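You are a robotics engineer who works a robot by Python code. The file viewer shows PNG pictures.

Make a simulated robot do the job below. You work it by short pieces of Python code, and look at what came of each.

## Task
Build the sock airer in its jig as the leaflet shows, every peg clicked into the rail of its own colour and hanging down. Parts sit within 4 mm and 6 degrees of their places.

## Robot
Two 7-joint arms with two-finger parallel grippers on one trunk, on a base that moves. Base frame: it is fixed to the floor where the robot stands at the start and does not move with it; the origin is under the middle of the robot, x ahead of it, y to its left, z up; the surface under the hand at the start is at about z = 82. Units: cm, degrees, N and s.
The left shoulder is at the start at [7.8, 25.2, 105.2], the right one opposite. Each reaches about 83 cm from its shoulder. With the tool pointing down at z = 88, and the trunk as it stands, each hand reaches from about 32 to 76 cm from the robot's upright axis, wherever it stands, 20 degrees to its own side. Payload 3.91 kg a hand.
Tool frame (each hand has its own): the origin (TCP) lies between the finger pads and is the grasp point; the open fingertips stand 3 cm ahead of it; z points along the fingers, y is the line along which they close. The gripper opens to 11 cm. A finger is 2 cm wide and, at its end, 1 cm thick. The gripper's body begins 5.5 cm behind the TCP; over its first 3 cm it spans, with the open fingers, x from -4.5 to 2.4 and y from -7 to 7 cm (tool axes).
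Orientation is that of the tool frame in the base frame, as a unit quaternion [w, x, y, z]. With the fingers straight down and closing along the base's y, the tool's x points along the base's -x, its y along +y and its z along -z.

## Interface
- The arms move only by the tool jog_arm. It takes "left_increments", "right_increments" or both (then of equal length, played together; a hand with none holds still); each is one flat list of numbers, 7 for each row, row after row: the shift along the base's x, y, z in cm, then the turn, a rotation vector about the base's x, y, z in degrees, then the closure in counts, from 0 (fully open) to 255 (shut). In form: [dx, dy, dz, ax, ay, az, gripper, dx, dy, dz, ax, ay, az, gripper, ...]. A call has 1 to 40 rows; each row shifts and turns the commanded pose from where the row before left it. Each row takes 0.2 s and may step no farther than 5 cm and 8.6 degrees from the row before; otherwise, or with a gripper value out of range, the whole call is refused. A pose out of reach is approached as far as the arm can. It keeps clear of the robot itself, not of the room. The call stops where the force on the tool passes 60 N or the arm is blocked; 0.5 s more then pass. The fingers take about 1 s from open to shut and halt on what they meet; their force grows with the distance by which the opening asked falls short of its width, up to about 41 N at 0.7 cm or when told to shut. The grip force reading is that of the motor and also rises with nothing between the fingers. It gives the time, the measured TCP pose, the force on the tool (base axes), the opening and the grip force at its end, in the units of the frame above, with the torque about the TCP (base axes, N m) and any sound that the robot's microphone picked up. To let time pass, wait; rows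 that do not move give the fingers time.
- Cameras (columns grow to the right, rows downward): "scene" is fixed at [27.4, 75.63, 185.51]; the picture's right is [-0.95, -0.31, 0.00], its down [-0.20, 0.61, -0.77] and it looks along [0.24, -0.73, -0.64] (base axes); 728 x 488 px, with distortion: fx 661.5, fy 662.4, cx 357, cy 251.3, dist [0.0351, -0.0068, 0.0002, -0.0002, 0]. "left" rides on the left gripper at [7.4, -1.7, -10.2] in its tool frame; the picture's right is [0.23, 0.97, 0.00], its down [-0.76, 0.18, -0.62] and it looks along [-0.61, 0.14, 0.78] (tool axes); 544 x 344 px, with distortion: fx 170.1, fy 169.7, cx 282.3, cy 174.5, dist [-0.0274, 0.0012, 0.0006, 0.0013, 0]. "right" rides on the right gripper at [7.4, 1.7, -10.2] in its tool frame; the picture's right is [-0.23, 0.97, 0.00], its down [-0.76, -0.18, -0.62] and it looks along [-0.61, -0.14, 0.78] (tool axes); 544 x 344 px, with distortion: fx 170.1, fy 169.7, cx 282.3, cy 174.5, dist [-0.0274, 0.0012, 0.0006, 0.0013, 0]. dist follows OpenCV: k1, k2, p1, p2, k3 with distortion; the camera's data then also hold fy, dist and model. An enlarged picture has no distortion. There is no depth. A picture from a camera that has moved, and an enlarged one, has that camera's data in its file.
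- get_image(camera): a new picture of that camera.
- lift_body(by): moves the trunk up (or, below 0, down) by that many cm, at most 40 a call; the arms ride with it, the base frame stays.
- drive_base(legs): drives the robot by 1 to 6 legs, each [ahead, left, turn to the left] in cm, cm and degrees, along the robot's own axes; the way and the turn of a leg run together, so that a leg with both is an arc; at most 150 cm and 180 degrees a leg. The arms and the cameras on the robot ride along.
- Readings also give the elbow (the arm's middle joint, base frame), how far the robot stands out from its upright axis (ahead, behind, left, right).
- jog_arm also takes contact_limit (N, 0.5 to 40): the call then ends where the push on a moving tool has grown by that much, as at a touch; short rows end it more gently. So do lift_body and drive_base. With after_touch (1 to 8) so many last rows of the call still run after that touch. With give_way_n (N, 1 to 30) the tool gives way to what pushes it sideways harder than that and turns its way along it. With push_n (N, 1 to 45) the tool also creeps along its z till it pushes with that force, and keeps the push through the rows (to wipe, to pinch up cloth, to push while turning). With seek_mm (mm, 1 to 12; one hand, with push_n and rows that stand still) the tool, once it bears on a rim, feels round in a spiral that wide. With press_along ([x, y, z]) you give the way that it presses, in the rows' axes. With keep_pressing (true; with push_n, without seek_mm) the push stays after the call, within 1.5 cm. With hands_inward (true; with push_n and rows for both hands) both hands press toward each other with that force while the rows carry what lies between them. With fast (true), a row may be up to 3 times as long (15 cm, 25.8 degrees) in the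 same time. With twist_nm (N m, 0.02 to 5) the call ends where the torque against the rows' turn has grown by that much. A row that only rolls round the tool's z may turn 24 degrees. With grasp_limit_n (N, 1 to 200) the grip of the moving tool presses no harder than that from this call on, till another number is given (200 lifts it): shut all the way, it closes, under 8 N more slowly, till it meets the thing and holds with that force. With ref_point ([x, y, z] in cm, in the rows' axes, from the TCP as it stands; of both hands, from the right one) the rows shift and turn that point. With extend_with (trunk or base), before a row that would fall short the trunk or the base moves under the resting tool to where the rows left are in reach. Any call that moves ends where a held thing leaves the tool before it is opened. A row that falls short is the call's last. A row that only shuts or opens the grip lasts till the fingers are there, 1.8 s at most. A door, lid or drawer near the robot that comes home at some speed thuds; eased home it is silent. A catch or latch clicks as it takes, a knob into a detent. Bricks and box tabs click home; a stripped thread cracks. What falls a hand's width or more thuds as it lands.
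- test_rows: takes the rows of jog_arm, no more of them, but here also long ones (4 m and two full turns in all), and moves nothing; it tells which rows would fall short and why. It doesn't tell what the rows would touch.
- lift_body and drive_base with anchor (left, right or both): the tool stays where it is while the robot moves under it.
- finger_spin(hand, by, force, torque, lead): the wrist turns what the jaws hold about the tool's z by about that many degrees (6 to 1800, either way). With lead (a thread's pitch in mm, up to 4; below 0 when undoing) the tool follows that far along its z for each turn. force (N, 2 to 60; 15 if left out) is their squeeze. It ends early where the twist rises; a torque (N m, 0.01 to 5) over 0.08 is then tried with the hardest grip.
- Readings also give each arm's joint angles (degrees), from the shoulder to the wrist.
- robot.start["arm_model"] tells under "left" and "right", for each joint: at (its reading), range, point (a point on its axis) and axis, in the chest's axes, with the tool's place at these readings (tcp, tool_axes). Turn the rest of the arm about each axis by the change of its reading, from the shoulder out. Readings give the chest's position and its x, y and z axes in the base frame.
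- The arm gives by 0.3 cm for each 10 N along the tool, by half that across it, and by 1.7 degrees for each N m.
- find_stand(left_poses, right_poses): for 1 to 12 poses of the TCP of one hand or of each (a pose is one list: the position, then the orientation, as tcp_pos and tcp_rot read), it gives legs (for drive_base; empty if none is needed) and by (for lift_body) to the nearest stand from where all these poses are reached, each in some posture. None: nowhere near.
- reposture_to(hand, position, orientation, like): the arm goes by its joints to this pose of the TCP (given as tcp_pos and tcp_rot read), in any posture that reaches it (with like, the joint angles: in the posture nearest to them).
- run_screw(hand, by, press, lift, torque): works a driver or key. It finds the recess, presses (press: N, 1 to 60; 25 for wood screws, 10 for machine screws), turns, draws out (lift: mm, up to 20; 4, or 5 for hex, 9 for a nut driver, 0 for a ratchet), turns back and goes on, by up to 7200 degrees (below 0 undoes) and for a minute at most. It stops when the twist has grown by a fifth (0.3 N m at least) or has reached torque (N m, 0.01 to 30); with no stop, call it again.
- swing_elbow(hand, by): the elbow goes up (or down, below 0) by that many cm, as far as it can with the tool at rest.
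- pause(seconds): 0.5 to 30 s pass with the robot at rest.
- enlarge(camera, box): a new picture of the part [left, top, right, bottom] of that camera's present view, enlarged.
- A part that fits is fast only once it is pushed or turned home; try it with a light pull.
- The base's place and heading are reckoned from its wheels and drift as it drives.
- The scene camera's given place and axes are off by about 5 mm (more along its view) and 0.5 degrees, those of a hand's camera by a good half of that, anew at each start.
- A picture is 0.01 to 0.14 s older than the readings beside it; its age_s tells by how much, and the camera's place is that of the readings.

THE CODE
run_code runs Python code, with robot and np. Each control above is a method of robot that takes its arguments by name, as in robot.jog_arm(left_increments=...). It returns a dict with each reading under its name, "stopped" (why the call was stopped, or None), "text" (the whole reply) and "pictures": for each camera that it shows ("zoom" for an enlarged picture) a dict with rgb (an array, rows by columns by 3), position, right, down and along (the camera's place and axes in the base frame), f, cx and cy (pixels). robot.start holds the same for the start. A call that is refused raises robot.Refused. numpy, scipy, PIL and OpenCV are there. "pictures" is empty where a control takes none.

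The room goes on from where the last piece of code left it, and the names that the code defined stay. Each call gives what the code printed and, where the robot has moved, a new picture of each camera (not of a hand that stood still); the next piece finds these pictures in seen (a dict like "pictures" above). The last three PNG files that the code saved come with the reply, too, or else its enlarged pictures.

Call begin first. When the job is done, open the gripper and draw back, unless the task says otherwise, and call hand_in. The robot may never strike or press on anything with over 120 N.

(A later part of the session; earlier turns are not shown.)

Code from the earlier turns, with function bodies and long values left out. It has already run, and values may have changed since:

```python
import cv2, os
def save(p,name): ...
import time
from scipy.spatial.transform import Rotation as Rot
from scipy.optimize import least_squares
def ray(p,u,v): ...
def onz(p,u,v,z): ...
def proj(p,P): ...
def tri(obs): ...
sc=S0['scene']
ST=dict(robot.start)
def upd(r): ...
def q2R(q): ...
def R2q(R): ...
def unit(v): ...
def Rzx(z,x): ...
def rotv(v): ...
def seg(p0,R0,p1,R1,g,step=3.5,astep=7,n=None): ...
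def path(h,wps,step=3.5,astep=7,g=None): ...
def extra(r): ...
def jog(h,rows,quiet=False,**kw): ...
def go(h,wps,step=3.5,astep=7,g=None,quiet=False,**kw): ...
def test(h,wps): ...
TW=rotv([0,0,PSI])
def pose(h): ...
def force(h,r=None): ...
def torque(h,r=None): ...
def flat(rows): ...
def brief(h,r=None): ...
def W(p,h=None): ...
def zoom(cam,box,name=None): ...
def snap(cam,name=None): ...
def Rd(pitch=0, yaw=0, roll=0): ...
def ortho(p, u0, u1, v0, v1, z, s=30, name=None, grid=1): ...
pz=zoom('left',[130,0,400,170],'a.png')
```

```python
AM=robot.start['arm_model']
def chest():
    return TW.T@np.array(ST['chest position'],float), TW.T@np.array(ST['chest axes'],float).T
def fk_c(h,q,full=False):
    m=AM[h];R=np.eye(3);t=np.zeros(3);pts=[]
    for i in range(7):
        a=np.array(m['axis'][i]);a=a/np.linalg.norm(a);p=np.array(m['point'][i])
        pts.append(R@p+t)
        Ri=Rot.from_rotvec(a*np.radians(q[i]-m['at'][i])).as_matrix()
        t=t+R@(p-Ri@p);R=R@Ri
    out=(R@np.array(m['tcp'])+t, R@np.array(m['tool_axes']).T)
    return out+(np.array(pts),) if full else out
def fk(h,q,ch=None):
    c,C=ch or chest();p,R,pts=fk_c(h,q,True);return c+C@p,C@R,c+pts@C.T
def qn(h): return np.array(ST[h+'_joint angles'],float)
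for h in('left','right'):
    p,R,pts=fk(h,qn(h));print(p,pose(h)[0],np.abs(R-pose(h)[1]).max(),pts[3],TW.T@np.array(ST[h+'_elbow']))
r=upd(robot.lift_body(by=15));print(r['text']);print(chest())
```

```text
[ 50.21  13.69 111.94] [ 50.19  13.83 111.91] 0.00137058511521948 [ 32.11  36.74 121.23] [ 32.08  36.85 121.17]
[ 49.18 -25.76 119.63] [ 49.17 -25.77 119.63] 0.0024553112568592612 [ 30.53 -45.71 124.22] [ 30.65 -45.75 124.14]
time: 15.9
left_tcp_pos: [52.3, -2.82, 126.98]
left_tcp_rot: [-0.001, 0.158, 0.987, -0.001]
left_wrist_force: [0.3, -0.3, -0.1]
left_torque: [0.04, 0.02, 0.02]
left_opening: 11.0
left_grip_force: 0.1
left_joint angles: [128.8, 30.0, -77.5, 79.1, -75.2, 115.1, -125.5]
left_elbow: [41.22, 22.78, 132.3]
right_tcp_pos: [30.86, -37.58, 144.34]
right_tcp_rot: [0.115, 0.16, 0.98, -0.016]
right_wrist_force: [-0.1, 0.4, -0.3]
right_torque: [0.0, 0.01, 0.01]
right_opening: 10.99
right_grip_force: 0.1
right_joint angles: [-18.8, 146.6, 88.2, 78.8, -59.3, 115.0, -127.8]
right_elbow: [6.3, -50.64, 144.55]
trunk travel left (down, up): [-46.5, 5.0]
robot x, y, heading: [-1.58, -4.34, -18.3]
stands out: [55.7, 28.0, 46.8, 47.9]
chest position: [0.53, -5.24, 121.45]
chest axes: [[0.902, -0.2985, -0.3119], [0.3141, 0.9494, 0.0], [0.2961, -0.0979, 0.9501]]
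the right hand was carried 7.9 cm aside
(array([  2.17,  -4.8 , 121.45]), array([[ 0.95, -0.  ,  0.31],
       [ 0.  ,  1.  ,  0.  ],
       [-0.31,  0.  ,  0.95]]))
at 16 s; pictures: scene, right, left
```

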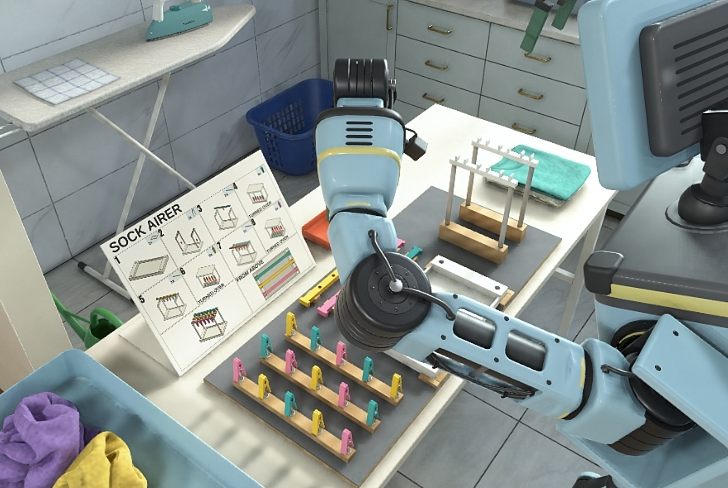

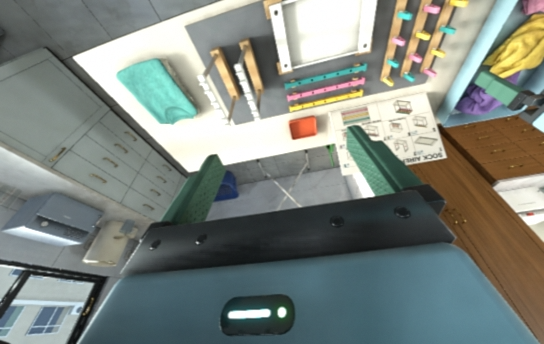

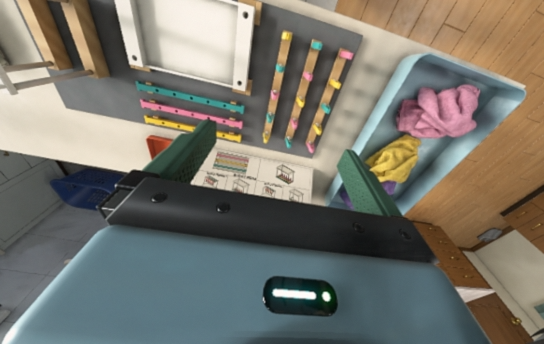

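```python
def _rod(a,t):
    K=np.array([[0,-a[2],a[1]],[a[2],0,-a[0]],[-a[1],a[0],0]]);return np.eye(3)+np.sin(t)*K+(1-np.cos(t))*K@K
AMn={h:dict(ax=[unit(a) for a in AM[h]['axis']],pt=np.array(AM[h]['point']),at=np.array(AM[h]['at']),rg=np.array(AM[h]['range']),tcp=np.array(AM[h]['tcp']),T=Rot.from_matrix(np.array(AM[h]['tool_axes']).T).as_matrix()) for h in AM}
def fkj(h,q,ch):
    m=AMn[h];R=ch[1].copy();t=ch[0].copy();pts=[];axs=[]
    for i in range(7):
        p=m['pt'][i];pts.append(R@p+t);axs.append(R@m['ax'][i])
        Ri=_rod(m['ax'][i],np.radians(q[i]-m['at'][i]));t=t+R@(p-Ri@p);R=R@Ri
    P=R@m['tcp']+t;pts=np.array(pts);axs=np.array(axs)
    J=np.vstack([np.cross(axs,P-pts).T,20*axs.T])
    return P,R@m['T'],pts,J
def ik(h,P,R,q0,ch=None,it=60,center=0.3):
    ch=ch or chest();m=AMn[h];q=np.array(q0,float);lo,hi=m['rg'].T;mid=(lo+hi)/2;hw=(hi-lo)/2
    for k in range(it):
        p,Rr,pts,J=fkj(h,q,ch)
        e=np.r_[np.array(P)-p,20*Rot.from_matrix(R@Rr.T).as_rotvec()]
        n=np.linalg.norm(e)
        ee=e*min(1,10/max(n,1e-9))
        Jp=J.T@np.linalg.inv(J@J.T+0.5*np.eye(6))
        x=(q-mid)/hw; g=-(x**5)*center*(1 if k<it-8 else 0)
        N=np.eye(7)-np.linalg.pinv(J)@J
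        q=np.clip(q+np.degrees(Jp@ee+N@g),lo,hi)
    p,Rr,pts,J=fkj(h,q,ch)
    err=np.linalg.norm(np.r_[np.array(P)-p,20*Rot.from_matrix(R@Rr.T).as_rotvec()])
    return q,err,float(np.min(np.minimum(q-lo,hi-q))),pts
def iks(h,P,R,n=24,ch=None,show=True):
    rng=np.random.default_rng(0);m=AMn[h];out=[]
    for i in range(n):
        q,e,mg,pts=ik(h,P,R,rng.uniform(*m['rg'].T),ch)
        if e<0.2 and not any(np.abs(q-o[1]).max()<20 for o in out): out.append((mg,q,pts[3]))
    out.sort(key=lambda o:-o[0])
    if show:
        print(h,np.array(P),'z',R[:,2],'x',R[:,0])
        for o in out[:4]: print('    margin %.0f'%o[0],np.round(o[1]).astype(int).tolist(),'elbow',o[2].round(0))
    return out
t=time.time()
iks('right',[53,-40,104],Rd(0));iks('right',[53,-40,104],Rd(0,180));iks('right',[48,-24,110],Rd(0));iks('right',[48,3,110],Rd(0));iks('right',[48,3,110],Rd(0,180))
Hup=Rzx([1,0,0],[0,0,1]);Hdn=Rzx([1,0,0],[0,0,-1])
for P in([51,-20,98],[40,-1,98]):
    iks('right',P,Hup);iks('right',P,Hdn)
iks('left',[70,28,92],Rd(0));iks('left',[42,13,92],Rd(0))
print(time.time()-t)
```

```text
right [ 53 -40 104] z [ 0.  0. -1.] x [-1.  0.  0.]
    margin 25 [113, 54, -94, 89, -87, 90, -145] elbow [ 26. -55. 123.]
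    margin 23 [112, 54, -91, 89, 92, -92, 35] elbow [ 26. -55. 122.]
    margin 14 [-42, 133, 48, 89, -69, 72, -149] elbow [ 26. -53. 131.]
    margin 14 [-41, 133, 47, 89, 112, -72, 31] elbow [ 26. -53. 131.]
right [ 53 -40 104] z [ 0.  0. -1.] x [ 1. -0.  0.]
    margin 25 [115, 54, -96, 89, -86, 90, 35] elbow [ 26. -55. 123.]
    margin 23 [111, 54, -90, 89, 91, -92, -145] elbow [ 26. -55. 122.]
    margin 16 [-44, 131, 52, 89, 109, -74, -148] elbow [ 26. -53. 130.]
    margin 12 [-39, 135, 42, 89, -65, 69, 30] elbow [ 26. -52. 133.]
right [ 48 -24 110] z [ 0.  0. -1.] x [-1.  0.  0.]
    margin 24 [123, 41, -96, 102, -78, 91, -119] elbow [ 31. -49. 128.]
    margin 22 [122, 41, -94, 102, 101, -93, 61] elbow [ 31. -49. 127.]
    margin 4 [-41, 143, 62, 102, 113, -78, 57] elbow [ 29. -48. 134.]
right [ 48   3 110] z [ 0.  0. -1.] x [-1.  0.  0.]
    margin 21 [120, -2, -92, 71, 102, -92, 74] elbow [ 37. -26. 128.]
    margin 21 [123, -2, -96, 71, -74, 88, -107] elbow [ 36. -26. 129.]
right [ 48   3 110] z [ 0.  0. -1.] x [ 1. -0.  0.]
    margin 21 [119, -2, -91, 71, 101, -93, -106] elbow [ 37. -26. 127.]
    margin 21 [124, -2, -97, 71, -73, 88, 73] elbow [ 36. -25. 129.]
right [ 51 -20  98] z [1. 0. 0.] x [0. 0. 1.]
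    margin 24 [25, 21, -37, 120, 132, 49, 62] elbow [ 10. -40.  90.]
    margin 24 [54, 39, -73, 120, -44, -73, -92] elbow [ 21. -49.  99.]
    margin 24 [34, 30, -49, 120, -48, -59, -107] elbow [ 14. -45.  93.]
right [ 51 -20  98] z [1. 0. 0.] x [ 0.  0. -1.]
    margin 24 [34, 30, -49, 120, 132, 59, -107] elbow [ 14. -45.  93.]
    margin 24 [53, 39, -71, 120, -44, -73, 87] elbow [ 21. -49.  99.]
    margin 24 [31, 27, -45, 120, -48, -56, 69] elbow [ 13. -43.  92.]
    margin 24 [16, 6, -23, 120, -43, -36, 43] elbow [  6. -33.  88.]
right [40 -1 98] z [1. 0. 0.] x [0. 0. 1.]
    margin 25 [27, 2, -66, 113, -72, -72, -116] elbow [ 10. -28.  88.]
    margin 21 [20, -2, -60, 113, 104, 63, 62] elbow [  6. -26.  88.]
right [40 -1 98] z [1. 0. 0.] x [ 0.  0. -1.]
    margin 22 [22, -1, -62, 113, -75, -66, 62] elbow [  8. -27.  88.]
    margin 22 [22, -1, -62, 113, 105, 66, -118] elbow [  8. -27.  88.]
    margin 5 [-1, -18, -44, 113, 90, 35, -123] elbow [ -4. -18.  91.]
left [70 28 92] z [ 0.  0. -1.] x [-1.  0.  0.]
left [42 13 92] z [ 0.  0. -1.] x [-1.  0.  0.]
    margin 30 [96, 43, -93, 114, 77, -83, 72] elbow [ 30.  41. 115.]
    margin 30 [100, 43, -98, 114, -101, 80, -108] elbow [ 30.  41. 117.]
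    margin 1 [-55, 146, 51, 114, 92, -58, 74] elbow [ 32.  37. 127.]
    margin 1 [-54, 146, 50, 114, -88, 57, -106] elbow [ 32.  37. 128.]
22.039840698242188
at 16 s; pictures: none, as the robot has not moved
```

```python
def repo(h,P,R,like=None):
    kw=dict(hand=h,position=[float(x) for x in TW@np.array(P,float)],orientation=R2q(TW@R))
    if like is not None: kw['like']=[float(x) for x in like]
    r=upd(robot.reposture_to(**kw));extra(r);brief(h,r);return r
q,e,mg,_=ik('right',[45,-40,124],Rd(15),[113,54,-94,89,-87,90,-145]);print(q,e,mg)
repo('right',[45,-40,124],Rd(15),q)
```

```text
[ 135.25   64.14  -85.13  106.7   -80.26  103.51 -135.88] 3.2179472216650205e-14 11.491429830035656
right t=22.5 pos [ 45.01 -40.03 124.09] z [ 0.26  0.   -0.97] F [ 0.3 -0.2  0.6] T [0.   0.02 0.02] open 10.99 gf 0.0 q [132, 64, -83, 107, -81, 104, -136] stop None
at 22 s; pictures: scene, right
```

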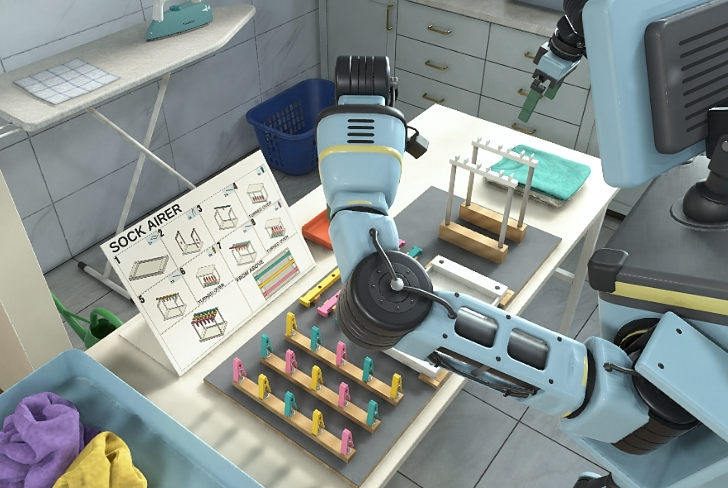

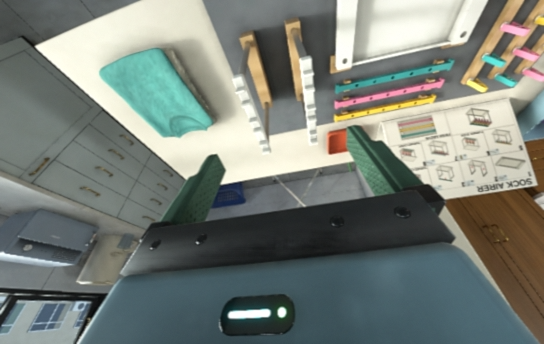

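```python
Rv=rotv([80,0,0])@Rd(0)
test('right',[([50,-22,120],Rv)]); test('left',[([54,12,106],Rd(0))])
go('left',[([54,12,106],Rd(0))])
go('right',[([50,-22,120],Rv)])
r=upd(robot.pause(seconds=0.5))
g1=snap('right'); LP1=pose('left')
```

```text
every row is in reach
every row is in reach
   >> left joints allow a turn about the tool's z of: [40.0, -300.0]
left t=24.4 pos [ 53.97  11.93 105.59] z [-0. -0. -1.] F [ 0.2 -0.3  0.5] T [-0.02 -0.03  0.02] open 11.0 gf 0.0 q [115, 31, -96, 85, -83, 89, -126] stop None
   >> right joints allow a turn about the tool's z of: [360.0, -40.0]
right t=27.2 pos [ 49.97 -22.05 119.9 ] z [ 0.01  0.98 -0.18] F [-0.1  0.4 -0.9] T [-0.01 -0.   -0.02] open 10.99 gf 0.1 q [94, 58, -69, 96, -26, 56, -160] stop None
at 28 s; pictures: scene, right, left
```

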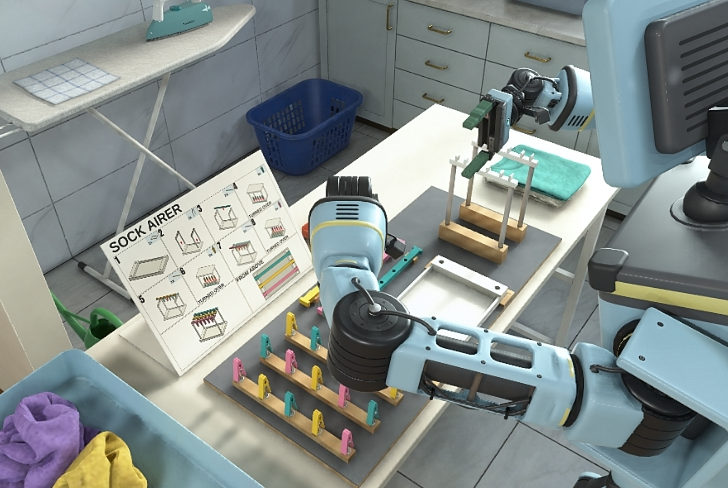

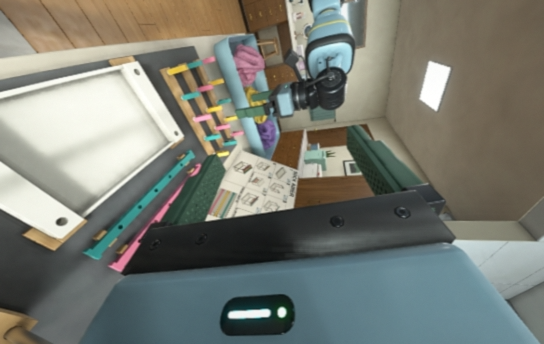

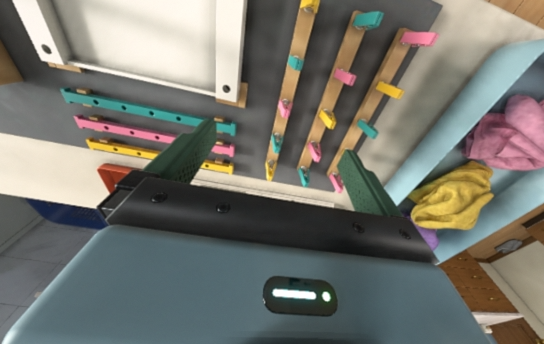

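```python
def rect(p,O,A,B,a0,a1,b0,b1,s=30,name=None,grid=1):
    # picture of the plane O+a*A+b*B; a to the right, b up
    H=int((b1-b0)*s);Wd=int((a1-a0)*s)
    bb,aa=np.meshgrid(b1-(np.arange(H)+.5)/s,a0+(np.arange(Wd)+.5)/s,indexing='ij')
    P=np.array(O,float)+aa.reshape(-1,1)*np.array(A,float)+bb.reshape(-1,1)*np.array(B,float)
    px=proj(p,P).reshape(H,Wd,2).astype(np.float32)
    im=cv2.remap(np.ascontiguousarray(p['rgb']).astype(np.uint8),px[...,0],px[...,1],cv2.INTER_CUBIC)
    if grid:
        ov=im.copy()
        for b in np.arange(np.ceil(b0/grid)*grid,b1,grid):
            y=int(round((b1-b)*s-.5));cv2.line(ov,(0,y),(Wd,y),(255,0,0),1)
            for I in(im,ov):cv2.putText(I,'%g'%round(b,2),(2,y-2),0,0.38,(255,40,40),1)
        for a in np.arange(np.ceil(a0/grid)*grid,a1,grid):
            x=int(round((a-a0)*s-.5));cv2.line(ov,(x,0),(x,H),(255,0,0),1)
            for I in(im,ov):cv2.putText(I,'%g'%round(a,2),(x+2,10),0,0.38,(255,40,40),1)
        im=cv2.addWeighted(im,0.7,ov,0.3,0)
    if name: save(im,name)
    return im
CAMT={'left':dict(p=np.array([7.4,-1.7,-10.2]),r=[0.23,0.97,0],d=[-0.76,0.18,-0.62],a=[-0.61,0.14,0.78]),'right':dict(p=np.array([7.4,1.7,-10.2]))}
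for h in('left','right'):
    p=robot.start['pictures'][h];R=q2R(robot.start[h+'_tcp_rot']);t=np.array(robot.start[h+'_tcp_pos'])
    CAMT[h]=dict(p=R.T@(np.array(p['position'])-t),R=R.T@np.stack([p['right'],p['down'],p['along']],1),meta={k:p[k] for k in('f','fy','cx','cy','dist')})
def camnow(h):
    if h=='scene': return W(sc)
    t,R=pose(h);C=CAMT[h];M=R@C['R']
    return dict(position=t+R@C['p'],right=M[:,0],down=M[:,1],along=M[:,2],**C['meta'])
def zoomon(cam,pts,margin=10,name=None,minw=0):
    px=proj(camnow(cam),pts);lo=px.min(0)-margin;hi=px.max(0)+margin
    Wd,H=(728,488) if cam=='scene' else (544,344)
    c=(lo+hi)/2;hw=np.maximum((hi-lo)/2,[minw/2,minw/2*H/Wd])
    lo=np.maximum(c-hw,0);hi=np.minimum(c+hw,[Wd,H])
    return zoom(cam,[lo[0],lo[1],hi[0],hi[1]],name)
def grip(h,g,n=1,**kw): return jog(h,[[0,0,0,0,0,0,g]]*n,**kw)
grip('left',225)
t,R=pose('left')
p=zoomon('right',[t+R@np.array(v) for v in([-6,0,4],[11,0,4],[-6,0,-24],[11,0,-24])],3)
rect(p,t,R[:,2],R[:,0],-24,5,-8,12,30,'a.png');
test('left',[([54,12,106],Rd(0,90))]);test('left',[([54,12,106],Rd(0,-90))])
```

```text
>> left joints allow a turn about the tool's z of: [40.0, -300.0]
left t=28.8 pos [ 53.93  11.93 105.62] z [-0. -0. -1.] F [-0.1 -0.6 -0.7] T [ 0.01  0.04 -0.02] open 1.23 gf 0.2 q [115, 31, -96, 85, -83, 88, -126] stop None
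every row is in reach
left hand would fall short: row 1 (row 1: joint 7 at its end (1 is at the shoulder); short by 0.2 cm and 44.0 degrees; another posture of the arm reaches the last pose; with extend_with the robot looks for a place from which the rows are in reach)
at 29 s; pictures: scene, left, a.png
```

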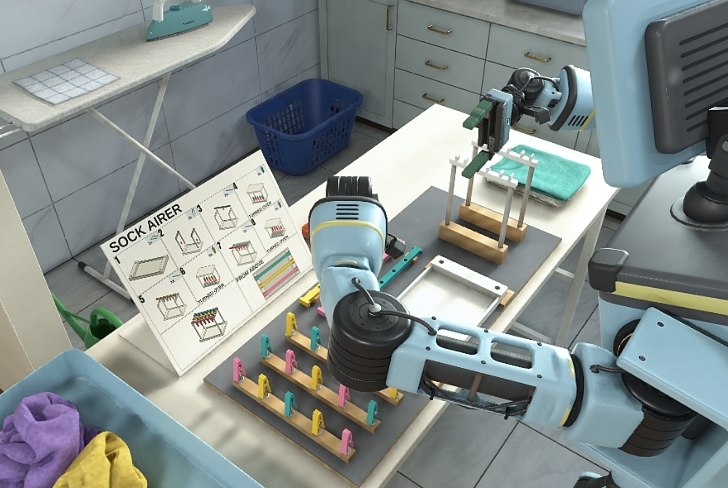

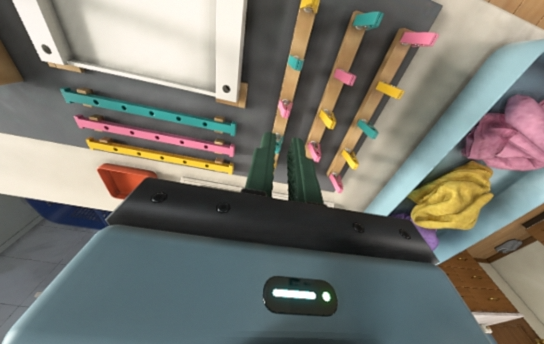

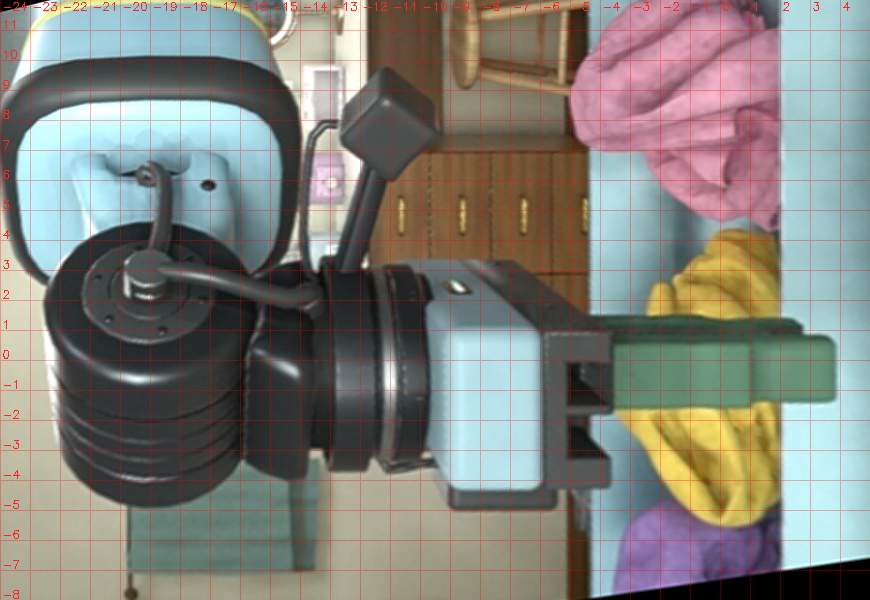

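```python
go('left',[([52,12,110],Rd(0,90))])
r=upd(robot.pause(seconds=0.5))
t,R=pose('left')
p=zoomon('right',[t+R@np.array(v) for v in([0,-9,4],[0,9,4],[0,-9,-24],[0,9,-24])],3)
rect(p,t,R[:,2],R[:,1],-24,5,-10,10,30,'a.png');print(R,R.T@(p['position']-t))
```

```text
>> left joints allow a turn about the tool's z of: [130.0, -210.0]
left t=31.9 pos [ 52.03  12.2  110.36] z [ 0.  0. -1.] F [ 0.2 -0.   0.3] T [-0.01  0.02  0.  ] open 1.23 gf 0.1 q [121, 32, -97, 89, -78, 91, -34] stop None
[[ 0. -1.  0.]
 [-1. -0.  0.]
 [-0. -0. -1.]] [ 43.91   9.69 -13.2 ]
at 32 s; pictures: scene, left, a.png
```

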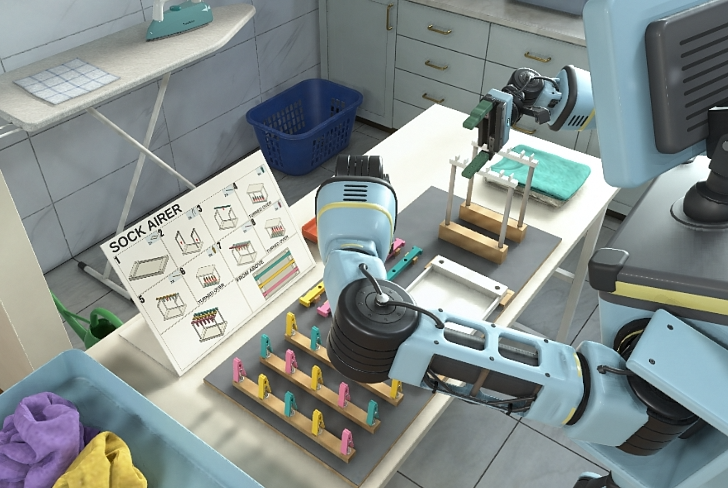

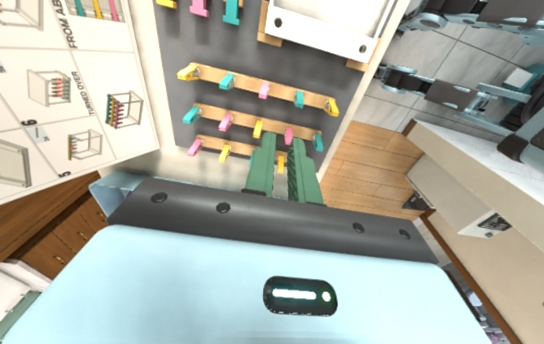

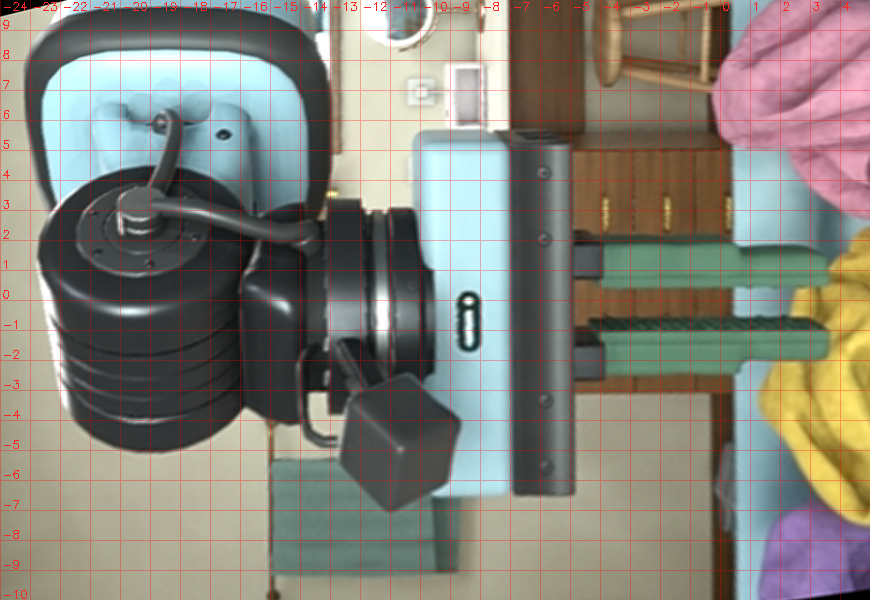

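```python
grip('left',0,quiet=True)
go('right',[([45,-42,122],Rd(10))])
FE={'bFL':[55,3.15,84.8],'bFR':[54.9,-24.7,84.8],'bNL':[40.1,3.2,84.8],'bNR':[40.0,-24.65,84.8]}
for n,u in(('t',62.2),('p',67.25),('y',72.3)):
    for i in range(5): FE[n+str(i)]=[u,-1.1-4.85*i,84.8]
FE={k:np.array(v,float) for k,v in FE.items()}
def visible(h,P):
    u,v=proj(camnow(h),P)[0]
    c=camnow(h)
    if (np.array(P)-c['position'])@c['along']<3: return False
    lim=175+ (u-150)*0.12 if h=='left' else 222-(u-140)*0.12
    return 14<u<530 and 12<v<lim-12
def circle(p,P,rad,win=1.6,s=60,thr=0.72):
    im=rect(p,P,[1,0,0],[0,1,0],-win,win,-win,win,s,grid=0).astype(float).sum(2)
    im=cv2.GaussianBlur(im,(0,0),1.2)
    n=im.shape[0]
    # matched filter for a dark disc
    yy,xx=np.mgrid[-int(1.5*rad*s):int(1.5*rad*s)+1,-int(1.5*rad*s):int(1.5*rad*s)+1];rr=np.hypot(xx,yy)/s
    k=np.where(rr<rad*.9,-1./(rr<rad*.9).sum(),0)+np.where((rr>rad*1.15)&(rr<rad*1.5),1./((rr>rad*1.15)&(rr<rad*1.5)).sum(),0)
    f=cv2.filter2D(im,-1,k);m=int(1.3*rad*s);f[:m]=0;f[-m:]=0;f[:,:m]=0;f[:,-m:]=0
    cy,cx=np.unravel_index(f.argmax(),f.shape);c=np.array([cx,cy],float)
    from scipy.ndimage import map_coordinates
    for it in range(2):
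        th=np.linspace(0,2*np.pi,48,endpoint=False);rs=np.linspace(.55*rad*s,1.45*rad*s,60)
        pr=map_coordinates(im,[c[1]+np.outer(np.sin(th),rs),c[0]+np.outer(np.cos(th),rs)],order=1,mode='nearest')
        g=np.gradient(pr,axis=1);j=g.argmax(1);E=np.stack([c[0]+np.cos(th)*rs[j],c[1]+np.sin(th)*rs[j]],1)
        o=least_squares(lambda x:np.hypot(*(E-x[:2]).T)-x[2],[c[0],c[1],rad*s],loss='soft_l1',f_scale=1.0);c=o.x[:2]
    res=np.sqrt(np.mean(o.fun**2))/s
    X=np.array(P)+np.array([(c[0]+.5)/s-win,win-(c[1]+.5)/s,0])
    return X,o.x[2]/s,res,f.max()/max(1,np.percentile(im,75))
OBS=[]
def survey(h,keys=None):
    upd(robot.pause(seconds=0.5));out=[]
    for k in keys or FE:
        P=FE[k]
        if not visible(h,P): continue
        p=zoomon(h,[P],0,minw=90)
        rad=0.62 if k[0]=='b' else 0.4
        X,r,res,con=circle(p,P,rad)
        if res<0.035 and abs(r/rad-1)<0.2 and con>0.25:
            d=X-p['position'];dc=np.array([d@p['right'],d@p['down'],d@p['along']])
            OBS.append(dict(h=h,k=k,tp=p['tp'],tR=p['tR'],cp=p['position'],cR=np.stack([p['right'],p['down'],p['along']],1),d=unit(dc),r=r/np.linalg.norm(d)))
            out.append('%s(%.2f,%.2f,r%.2f)'%(k,X[0],X[1],r))
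    print(len(out),' '.join(out[:7]))
for P,R in [([48,-8,110],Rd(0,90)),([55,-6,102],Rd(0,0)),([44,-10,112],Rd(0,0)),([58,-12,98],Rd(15,-20)),([54,2,102],rotv([-25,0,0])@Rd(0,0)),([56,-10,104],Rd(0,150))]:
    go('left',[(P,R)],quiet=True);survey('left')
```

```text
>> left joints allow a turn about the tool's z of: [130.0, -210.0]
   >> right joints allow a turn about the tool's z of: [310.0, -30.0]
right t=36.5 pos [ 45.34 -42.1  121.97] z [ 0.17  0.   -0.99] F [ 0.1  0.3 -0.7] T [-0.02 -0.01  0.  ] open 10.99 gf 0.0 q [127, 65, -82, 103, -82, 105, -140] stop None
   >> left joints allow a turn about the tool's z of: [150.0, -210.0]
8 bFL(55.13,3.11,r0.66) t0(62.41,-1.17,r0.44) t1(62.39,-6.04,r0.44) t2(62.38,-10.89,r0.44) t3(62.37,-15.76,r0.44) p1(67.46,-6.06,r0.44) p2(67.44,-10.92,r0.44)
   >> left joints allow a turn about the tool's z of: [50.0, -290.0]
9 bFL(54.90,3.30,r0.67) bFR(54.78,-24.79,r0.68) t0(62.14,-0.96,r0.44) t1(62.11,-5.84,r0.44) t2(62.09,-10.72,r0.44) t4(62.03,-20.45,r0.44) p1(67.17,-5.87,r0.44)
   >> left joints allow a turn about the tool's z of: [70.0, -290.0]
12 bFL(55.13,3.24,r0.65) bNR(40.20,-24.44,r0.67) t0(62.17,-0.99,r0.43) t1(62.14,-5.84,r0.43) t2(62.10,-10.69,r0.43) t3(62.07,-15.53,r0.43) t4(62.03,-20.38,r0.43)
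   >> left joints allow a turn about the tool's z of: [30.0, -310.0]
16 bFL(54.97,3.81,r0.67) bFR(54.83,-24.62,r0.69) t0(62.20,-0.64,r0.44) t1(62.18,-5.54,r0.44) t2(62.14,-10.46,r0.44) t3(62.11,-15.35,r0.44) t4(62.09,-20.23,r0.45)
   >> left joints allow a turn about the tool's z of: [40.0, -330.0]
14 bFL(54.97,2.89,r0.67) bFR(54.82,-25.10,r0.68) t0(62.17,-1.05,r0.44) t1(62.14,-5.92,r0.44) t2(62.11,-10.78,r0.44) t3(62.07,-15.62,r0.44) t4(62.03,-20.49,r0.44)
   >> left joints allow a turn about the tool's z of: [200.0, -140.0]
8 bFR(54.94,-24.44,r0.68) bNR(40.03,-24.37,r0.67) t0(62.62,-0.75,r0.44) t1(62.60,-5.61,r0.44) t2(62.58,-10.48,r0.43) t3(62.56,-15.36,r0.44) t4(62.54,-20.25,r0.45)
at 54 s; pictures: scene, right, left, 148_zoom.png, 149_zoom.png, 150_zoom.png
```

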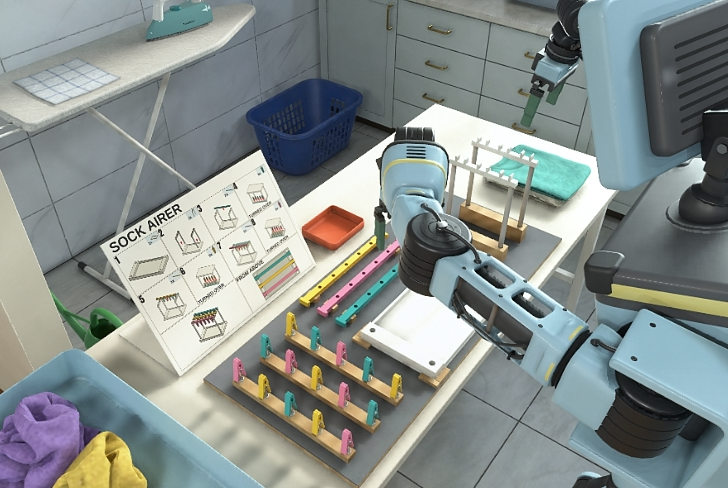

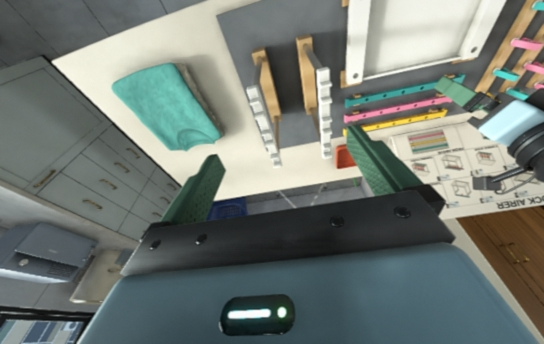

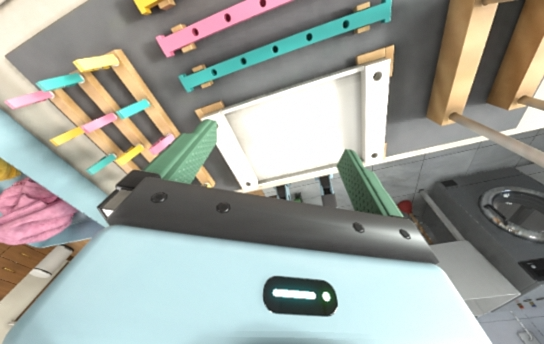

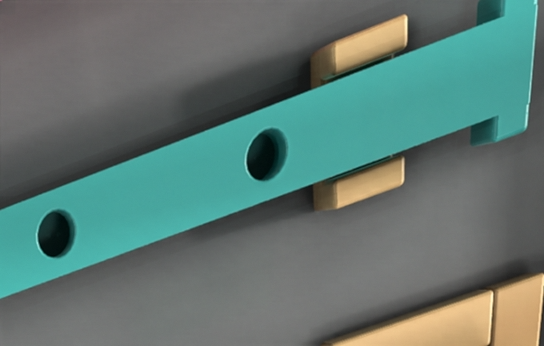

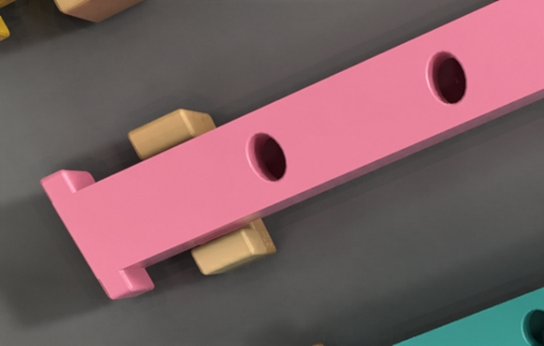

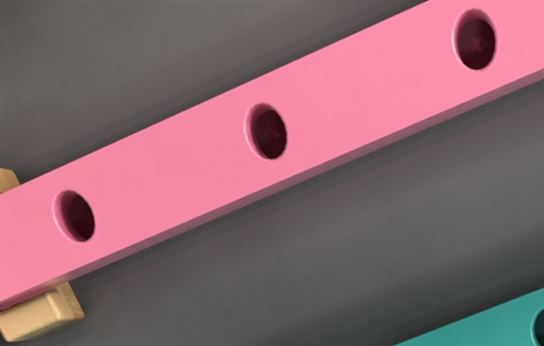

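```python
go('left',[([50,0,112],Rd(0,80)),([46,26,112],Rd(0,0))])
go('right',[([50,-14,116],Rd(0,0))])
for P,R in [([46,-12,110],Rd(0,0)),([55,-10,102],Rd(0,0)),([58,-10,98],Rd(15,20)),([54,-12,104],rotv([20,0,0])@Rd(0,0)),([50,-10,108],Rd(0,90)),([56,-10,104],Rd(0,160))]:
    go('right',[(P,R)],quiet=True);survey('right')
def bundle(OBS):
    keys=sorted({o['k'] for o in OBS});ix={k:i for i,k in enumerate(keys)}
    def f(x):
        out=[]
        for o in OBS:
            c=x[:6] if o['h']=='left' else x[6:12]
            X=x[12+3*ix[o['k']]:15+3*ix[o['k']]]
            cp=o['cp']+o['tR']@c[:3]; d=o['tR']@rotv(c[3:])@o['tR'].T@o['cR']@o['d']
            w=X-cp; out+=list(w-d*(w@d))
        return np.r_[out,x[:12]*0.03]
    x0=np.r_[np.zeros(12),np.concatenate([FE[k] for k in keys])]
    s=least_squares(f,x0,loss='soft_l1',f_scale=0.05)
    return s,{k:s.x[12+3*i:15+3*i] for k,i in ix.items()}
s,FX=bundle(OBS);print(s.x[:12],np.sqrt(np.mean(s.fun[:-12]**2)))
for k in FX: print(k,FX[k],sum(o['k']==k for o in OBS))
save(snap('scene'),'a.png')
```

```text
>> left joints allow a turn about the tool's z of: [40.0, -300.0]
left t=58.4 pos [ 45.98  25.95 112.04] z [-0.   -0.01 -1.  ] F [-0.8 -0.5 -0.1] T [-0.01 -0.01  0.02] open 10.98 gf 0.1 q [116, 57, -84, 105, -82, 101, -131] stop None
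   >> right joints allow a turn about the tool's z of: [310.0, -60.0]
right t=60.6 pos [ 49.7  -13.53 115.78] z [-0.01  0.   -1.  ] F [ 0.1 -0.4  0.5] T [0.01 0.06 0.02] open 10.99 gf 0.0 q [120, 23, -85, 87, -78, 101, -114] stop None
   >> right joints allow a turn about the tool's z of: [300.0, -60.0]
18 bFL(55.73,3.24,r0.66) bFR(55.48,-24.84,r0.67) bNR(40.52,-24.71,r0.68) t0(62.83,-1.07,r0.43) t1(62.78,-5.96,r0.43) t2(62.74,-10.85,r0.43) t3(62.70,-15.75,r0.44)
   >> right joints allow a turn about the tool's z of: [290.0, -50.0]
16 bFR(55.12,-25.00,r0.69) t0(62.61,-0.93,r0.44) t1(62.57,-5.85,r0.44) t2(62.54,-10.78,r0.44) t3(62.51,-15.72,r0.44) t4(62.47,-20.66,r0.45) p0(67.74,-0.97,r0.44)
   >> right joints allow a turn about the tool's z of: [340.0, -30.0]
16 bFL(55.25,3.60,r0.68) bFR(55.02,-25.13,r0.70) t0(62.53,-0.93,r0.44) t1(62.50,-5.88,r0.44) t2(62.46,-10.82,r0.44) t3(62.42,-15.78,r0.45) t4(62.39,-20.75,r0.45)
   >> right joints allow a turn about the tool's z of: [300.0, -40.0]
13 bFL(55.29,3.50,r0.67) bFR(55.12,-24.71,r0.68) bNR(40.04,-24.65,r0.69) t0(62.53,-0.91,r0.44) t1(62.51,-5.80,r0.44) t2(62.48,-10.71,r0.44) t3(62.46,-15.61,r0.44)
   >> right hand out of reach, approached as far as the arm can: row 10 (row 10: joint 7 at its end (1 is at the shoulder); short by 0.5 cm and 6.0 degrees) | right joints allow a turn about the tool's z of: [340.0, 0.0]
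11 bFL(55.52,3.69,r0.66) bFR(55.31,-24.47,r0.68) t0(62.78,-0.75,r0.44) t1(62.74,-5.66,r0.44) t2(62.71,-10.55,r0.44) t3(62.68,-15.46,r0.44) t4(62.64,-20.38,r0.45)
   >> right hand out of reach, approached as far as the arm can: row 1 (row 1: joint 7 at its end (1 is at the shoulder); short by 0.4 cm and 7.0 degrees) | right joints allow a turn about the tool's z of: [340.0, 0.0]
11 bFL(55.51,3.68,r0.66) bFR(55.30,-24.47,r0.68) t0(62.77,-0.75,r0.44) t1(62.73,-5.66,r0.44) t2(62.70,-10.56,r0.44) t3(62.67,-15.47,r0.44) t4(62.64,-20.38,r0.45)
[-0.2   0.2   0.15  0.26 -0.24 -0.48 -0.25  0.16  0.19 -0.06  0.48 -0.47] 0.040729611416151765
bFL [54.82  3.01 85.81] 10
bFR [ 54.98 -24.02  85.67] 10
bNR [ 40.54 -24.09  85.58] 4
p0 [67.23 -0.81 85.04] 7
p1 [67.25 -5.63 85.02] 9
p2 [ 67.27 -10.44  85.02] 9
p3 [ 67.29 -15.24  85.03] 10
p4 [ 67.26 -20.05  85.1 ] 8
t0 [62.18 -0.82 85.11] 12
t1 [62.21 -5.62 85.09] 12
t2 [ 62.23 -10.42  85.07] 12
t3 [ 62.27 -15.24  85.05] 11
t4 [ 62.29 -20.08  85.05] 10
y0 [72.8  -0.67 84.42] 3
y1 [72.54 -5.6  84.71] 4
y2 [ 72.29 -10.42  84.97] 7
y3 [ 72.31 -15.23  84.98] 8
y4 [ 72.35 -20.07  84.96] 6
at 71 s; pictures: scene, right, left, a.png
```

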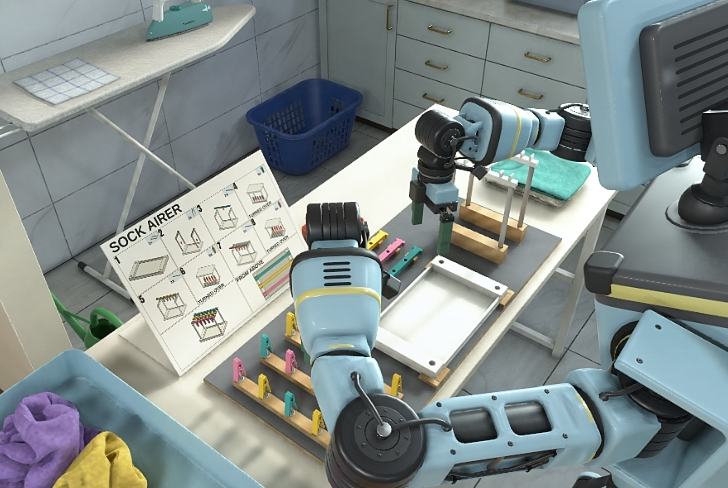

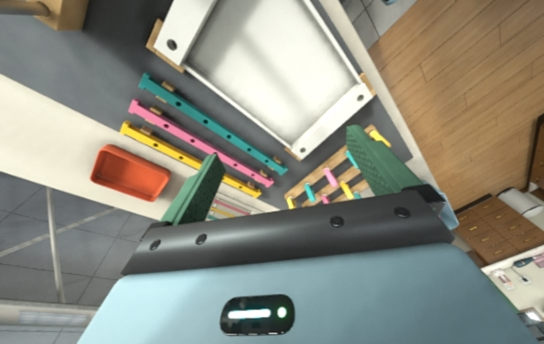

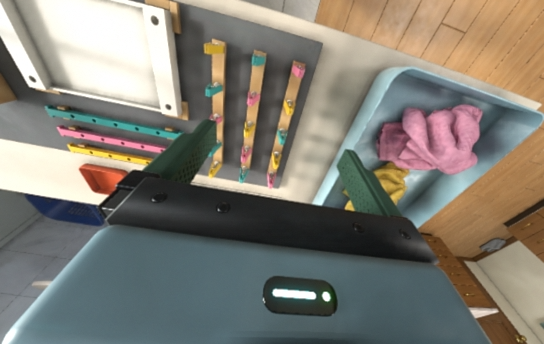

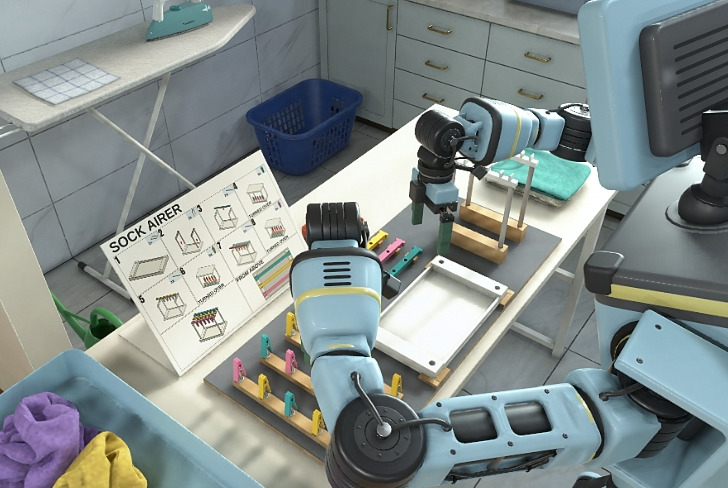

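```python
res=np.linalg.norm(s.fun[:-12].reshape(-1,3),axis=1)
print([(o['h'][0],o['k'],round(r,2)) for o,r in zip(OBS,res) if r>0.12])
OB2=[o for o,r in zip(OBS,res) if r<0.14 and o['k'] not in('y0','y1')]
s,FX=bundle(OB2);print(s.x[:12],np.sqrt(np.mean(s.fun[:-12]**2)))
for k in FX: print(k,FX[k],end='; ')
CAL={'left':s.x[:6].copy(),'right':s.x[6:12].copy()}
def W(p,h=None):
    q=dict(p)
    for k in('position','right','down','along'): q[k]=TW.T@np.array(p[k],float)
    if h in('left','right'):
        t,R=pose(h);q['hand']=h;q['tp'],q['tR']=t,R;c=CAL[h];q['raw']={k:q[k] for k in('position','right','down','along')}
        q['position']=q['position']+R@c[:3];M=R@rotv(c[3:])@R.T
        for k in('right','down','along'): q[k]=M@q[k]
    return q
def draw(p,polys,col=(255,0,0),name=None,scale=1,closed=True):
    im=np.ascontiguousarray(p['rgb']).astype(np.uint8).copy()
    if scale!=1: im=cv2.resize(im,None,fx=scale,fy=scale,interpolation=cv2.INTER_CUBIC)
    for P in polys:
        px=(proj(p,P)+.5)*scale-.5
        if len(px)==1: cv2.drawMarker(im,tuple(int(round(x)) for x in px[0]),col,cv2.MARKER_CROSS,9,1)
        else: cv2.polylines(im,[np.round(px*16).astype(np.int32)],closed,col,1,cv2.LINE_AA,4)
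    if name: save(im,name)
    return im
def fingerpolys(h):
    t,R=pose(h);w=ST[h+'_opening']/2
    return [[t+R@np.array(v) for v in([1,sg*w,3],[-1,sg*w,3],[-1,sg*w,-3],[1,sg*w,-3])] for sg in(1,-1)]
go('right',[([46,-14,114],Rd(0,0)),([50,-30,116],Rd(0,0))],g=200)
grip('left',200)
ims=[]
for h in('left','right'):
    F=fingerpolys(h);p=zoomon(h,np.vstack(F),8);ims.append(draw(p,F))
save(np.hstack(ims),'a.png')
```

```text
[('r', 'bFR', np.float64(0.25)), ('r', 't1', np.float64(0.13)), ('r', 't2', np.float64(0.14)), ('r', 't3', np.float64(0.18)), ('r', 't4', np.float64(0.21)), ('r', 'p0', np.float64(0.13)), ('r', 'p1', np.float64(0.13)), ('r', 'p2', np.float64(0.15)), ('r', 'p3', np.float64(0.19)), ('r', 'p4', np.float64(0.21)), ('r', 'y2', np.float64(0.17)), ('r', 'y3', np.float64(0.2)), ('r', 'bFL', np.float64(0.12))]
[-0.21  0.23  0.11  0.33 -0.23 -0.57 -0.14  0.06  0.17 -0.16  0.35 -0.65] 0.03030708497613719
bFL [54.81  3.04 85.79]; bFR [ 55.01 -24.04  85.67]; bNR [ 40.55 -24.12  85.58]; p0 [67.22 -0.76 85.04]; p1 [67.25 -5.59 85.02]; p2 [ 67.27 -10.4   85.06]; p3 [ 67.32 -15.22  85.04]; p4 [ 67.3  -20.03  85.1 ]; t0 [62.18 -0.79 85.1 ]; t1 [62.22 -5.6  85.08]; t2 [ 62.24 -10.41  85.09]; t3 [ 62.29 -15.23  85.06]; t4 [ 62.32 -20.06  85.07]; y2 [ 72.3  -10.37  85.  ]; y3 [ 72.34 -15.19  85.  ]; y4 [ 72.38 -20.04  84.98];    >> right joints allow a turn about the tool's z of: [320.0, -40.0]
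right t=74.6 pos [ 50.38 -29.97 116.03] z [-0.  0. -1.] F [-0.3  0.1 -0.3] T [-0.04 -0.03  0.  ] open 2.41 gf 0.2 q [122, 44, -86, 93, -79, 104, -129] stop None
   >> left joints allow a turn about the tool's z of: [40.0, -300.0]
left t=75.6 pos [ 45.99  25.9  112.07] z [-0.   -0.01 -1.  ] F [-0.3 -0.1  0.4] T [-0.   -0.05 -0.01] open 2.34 gf 0.0 q [118, 57, -84, 105, -81, 101, -131] stop None
at 76 s; pictures: scene, right, left, a.png
```

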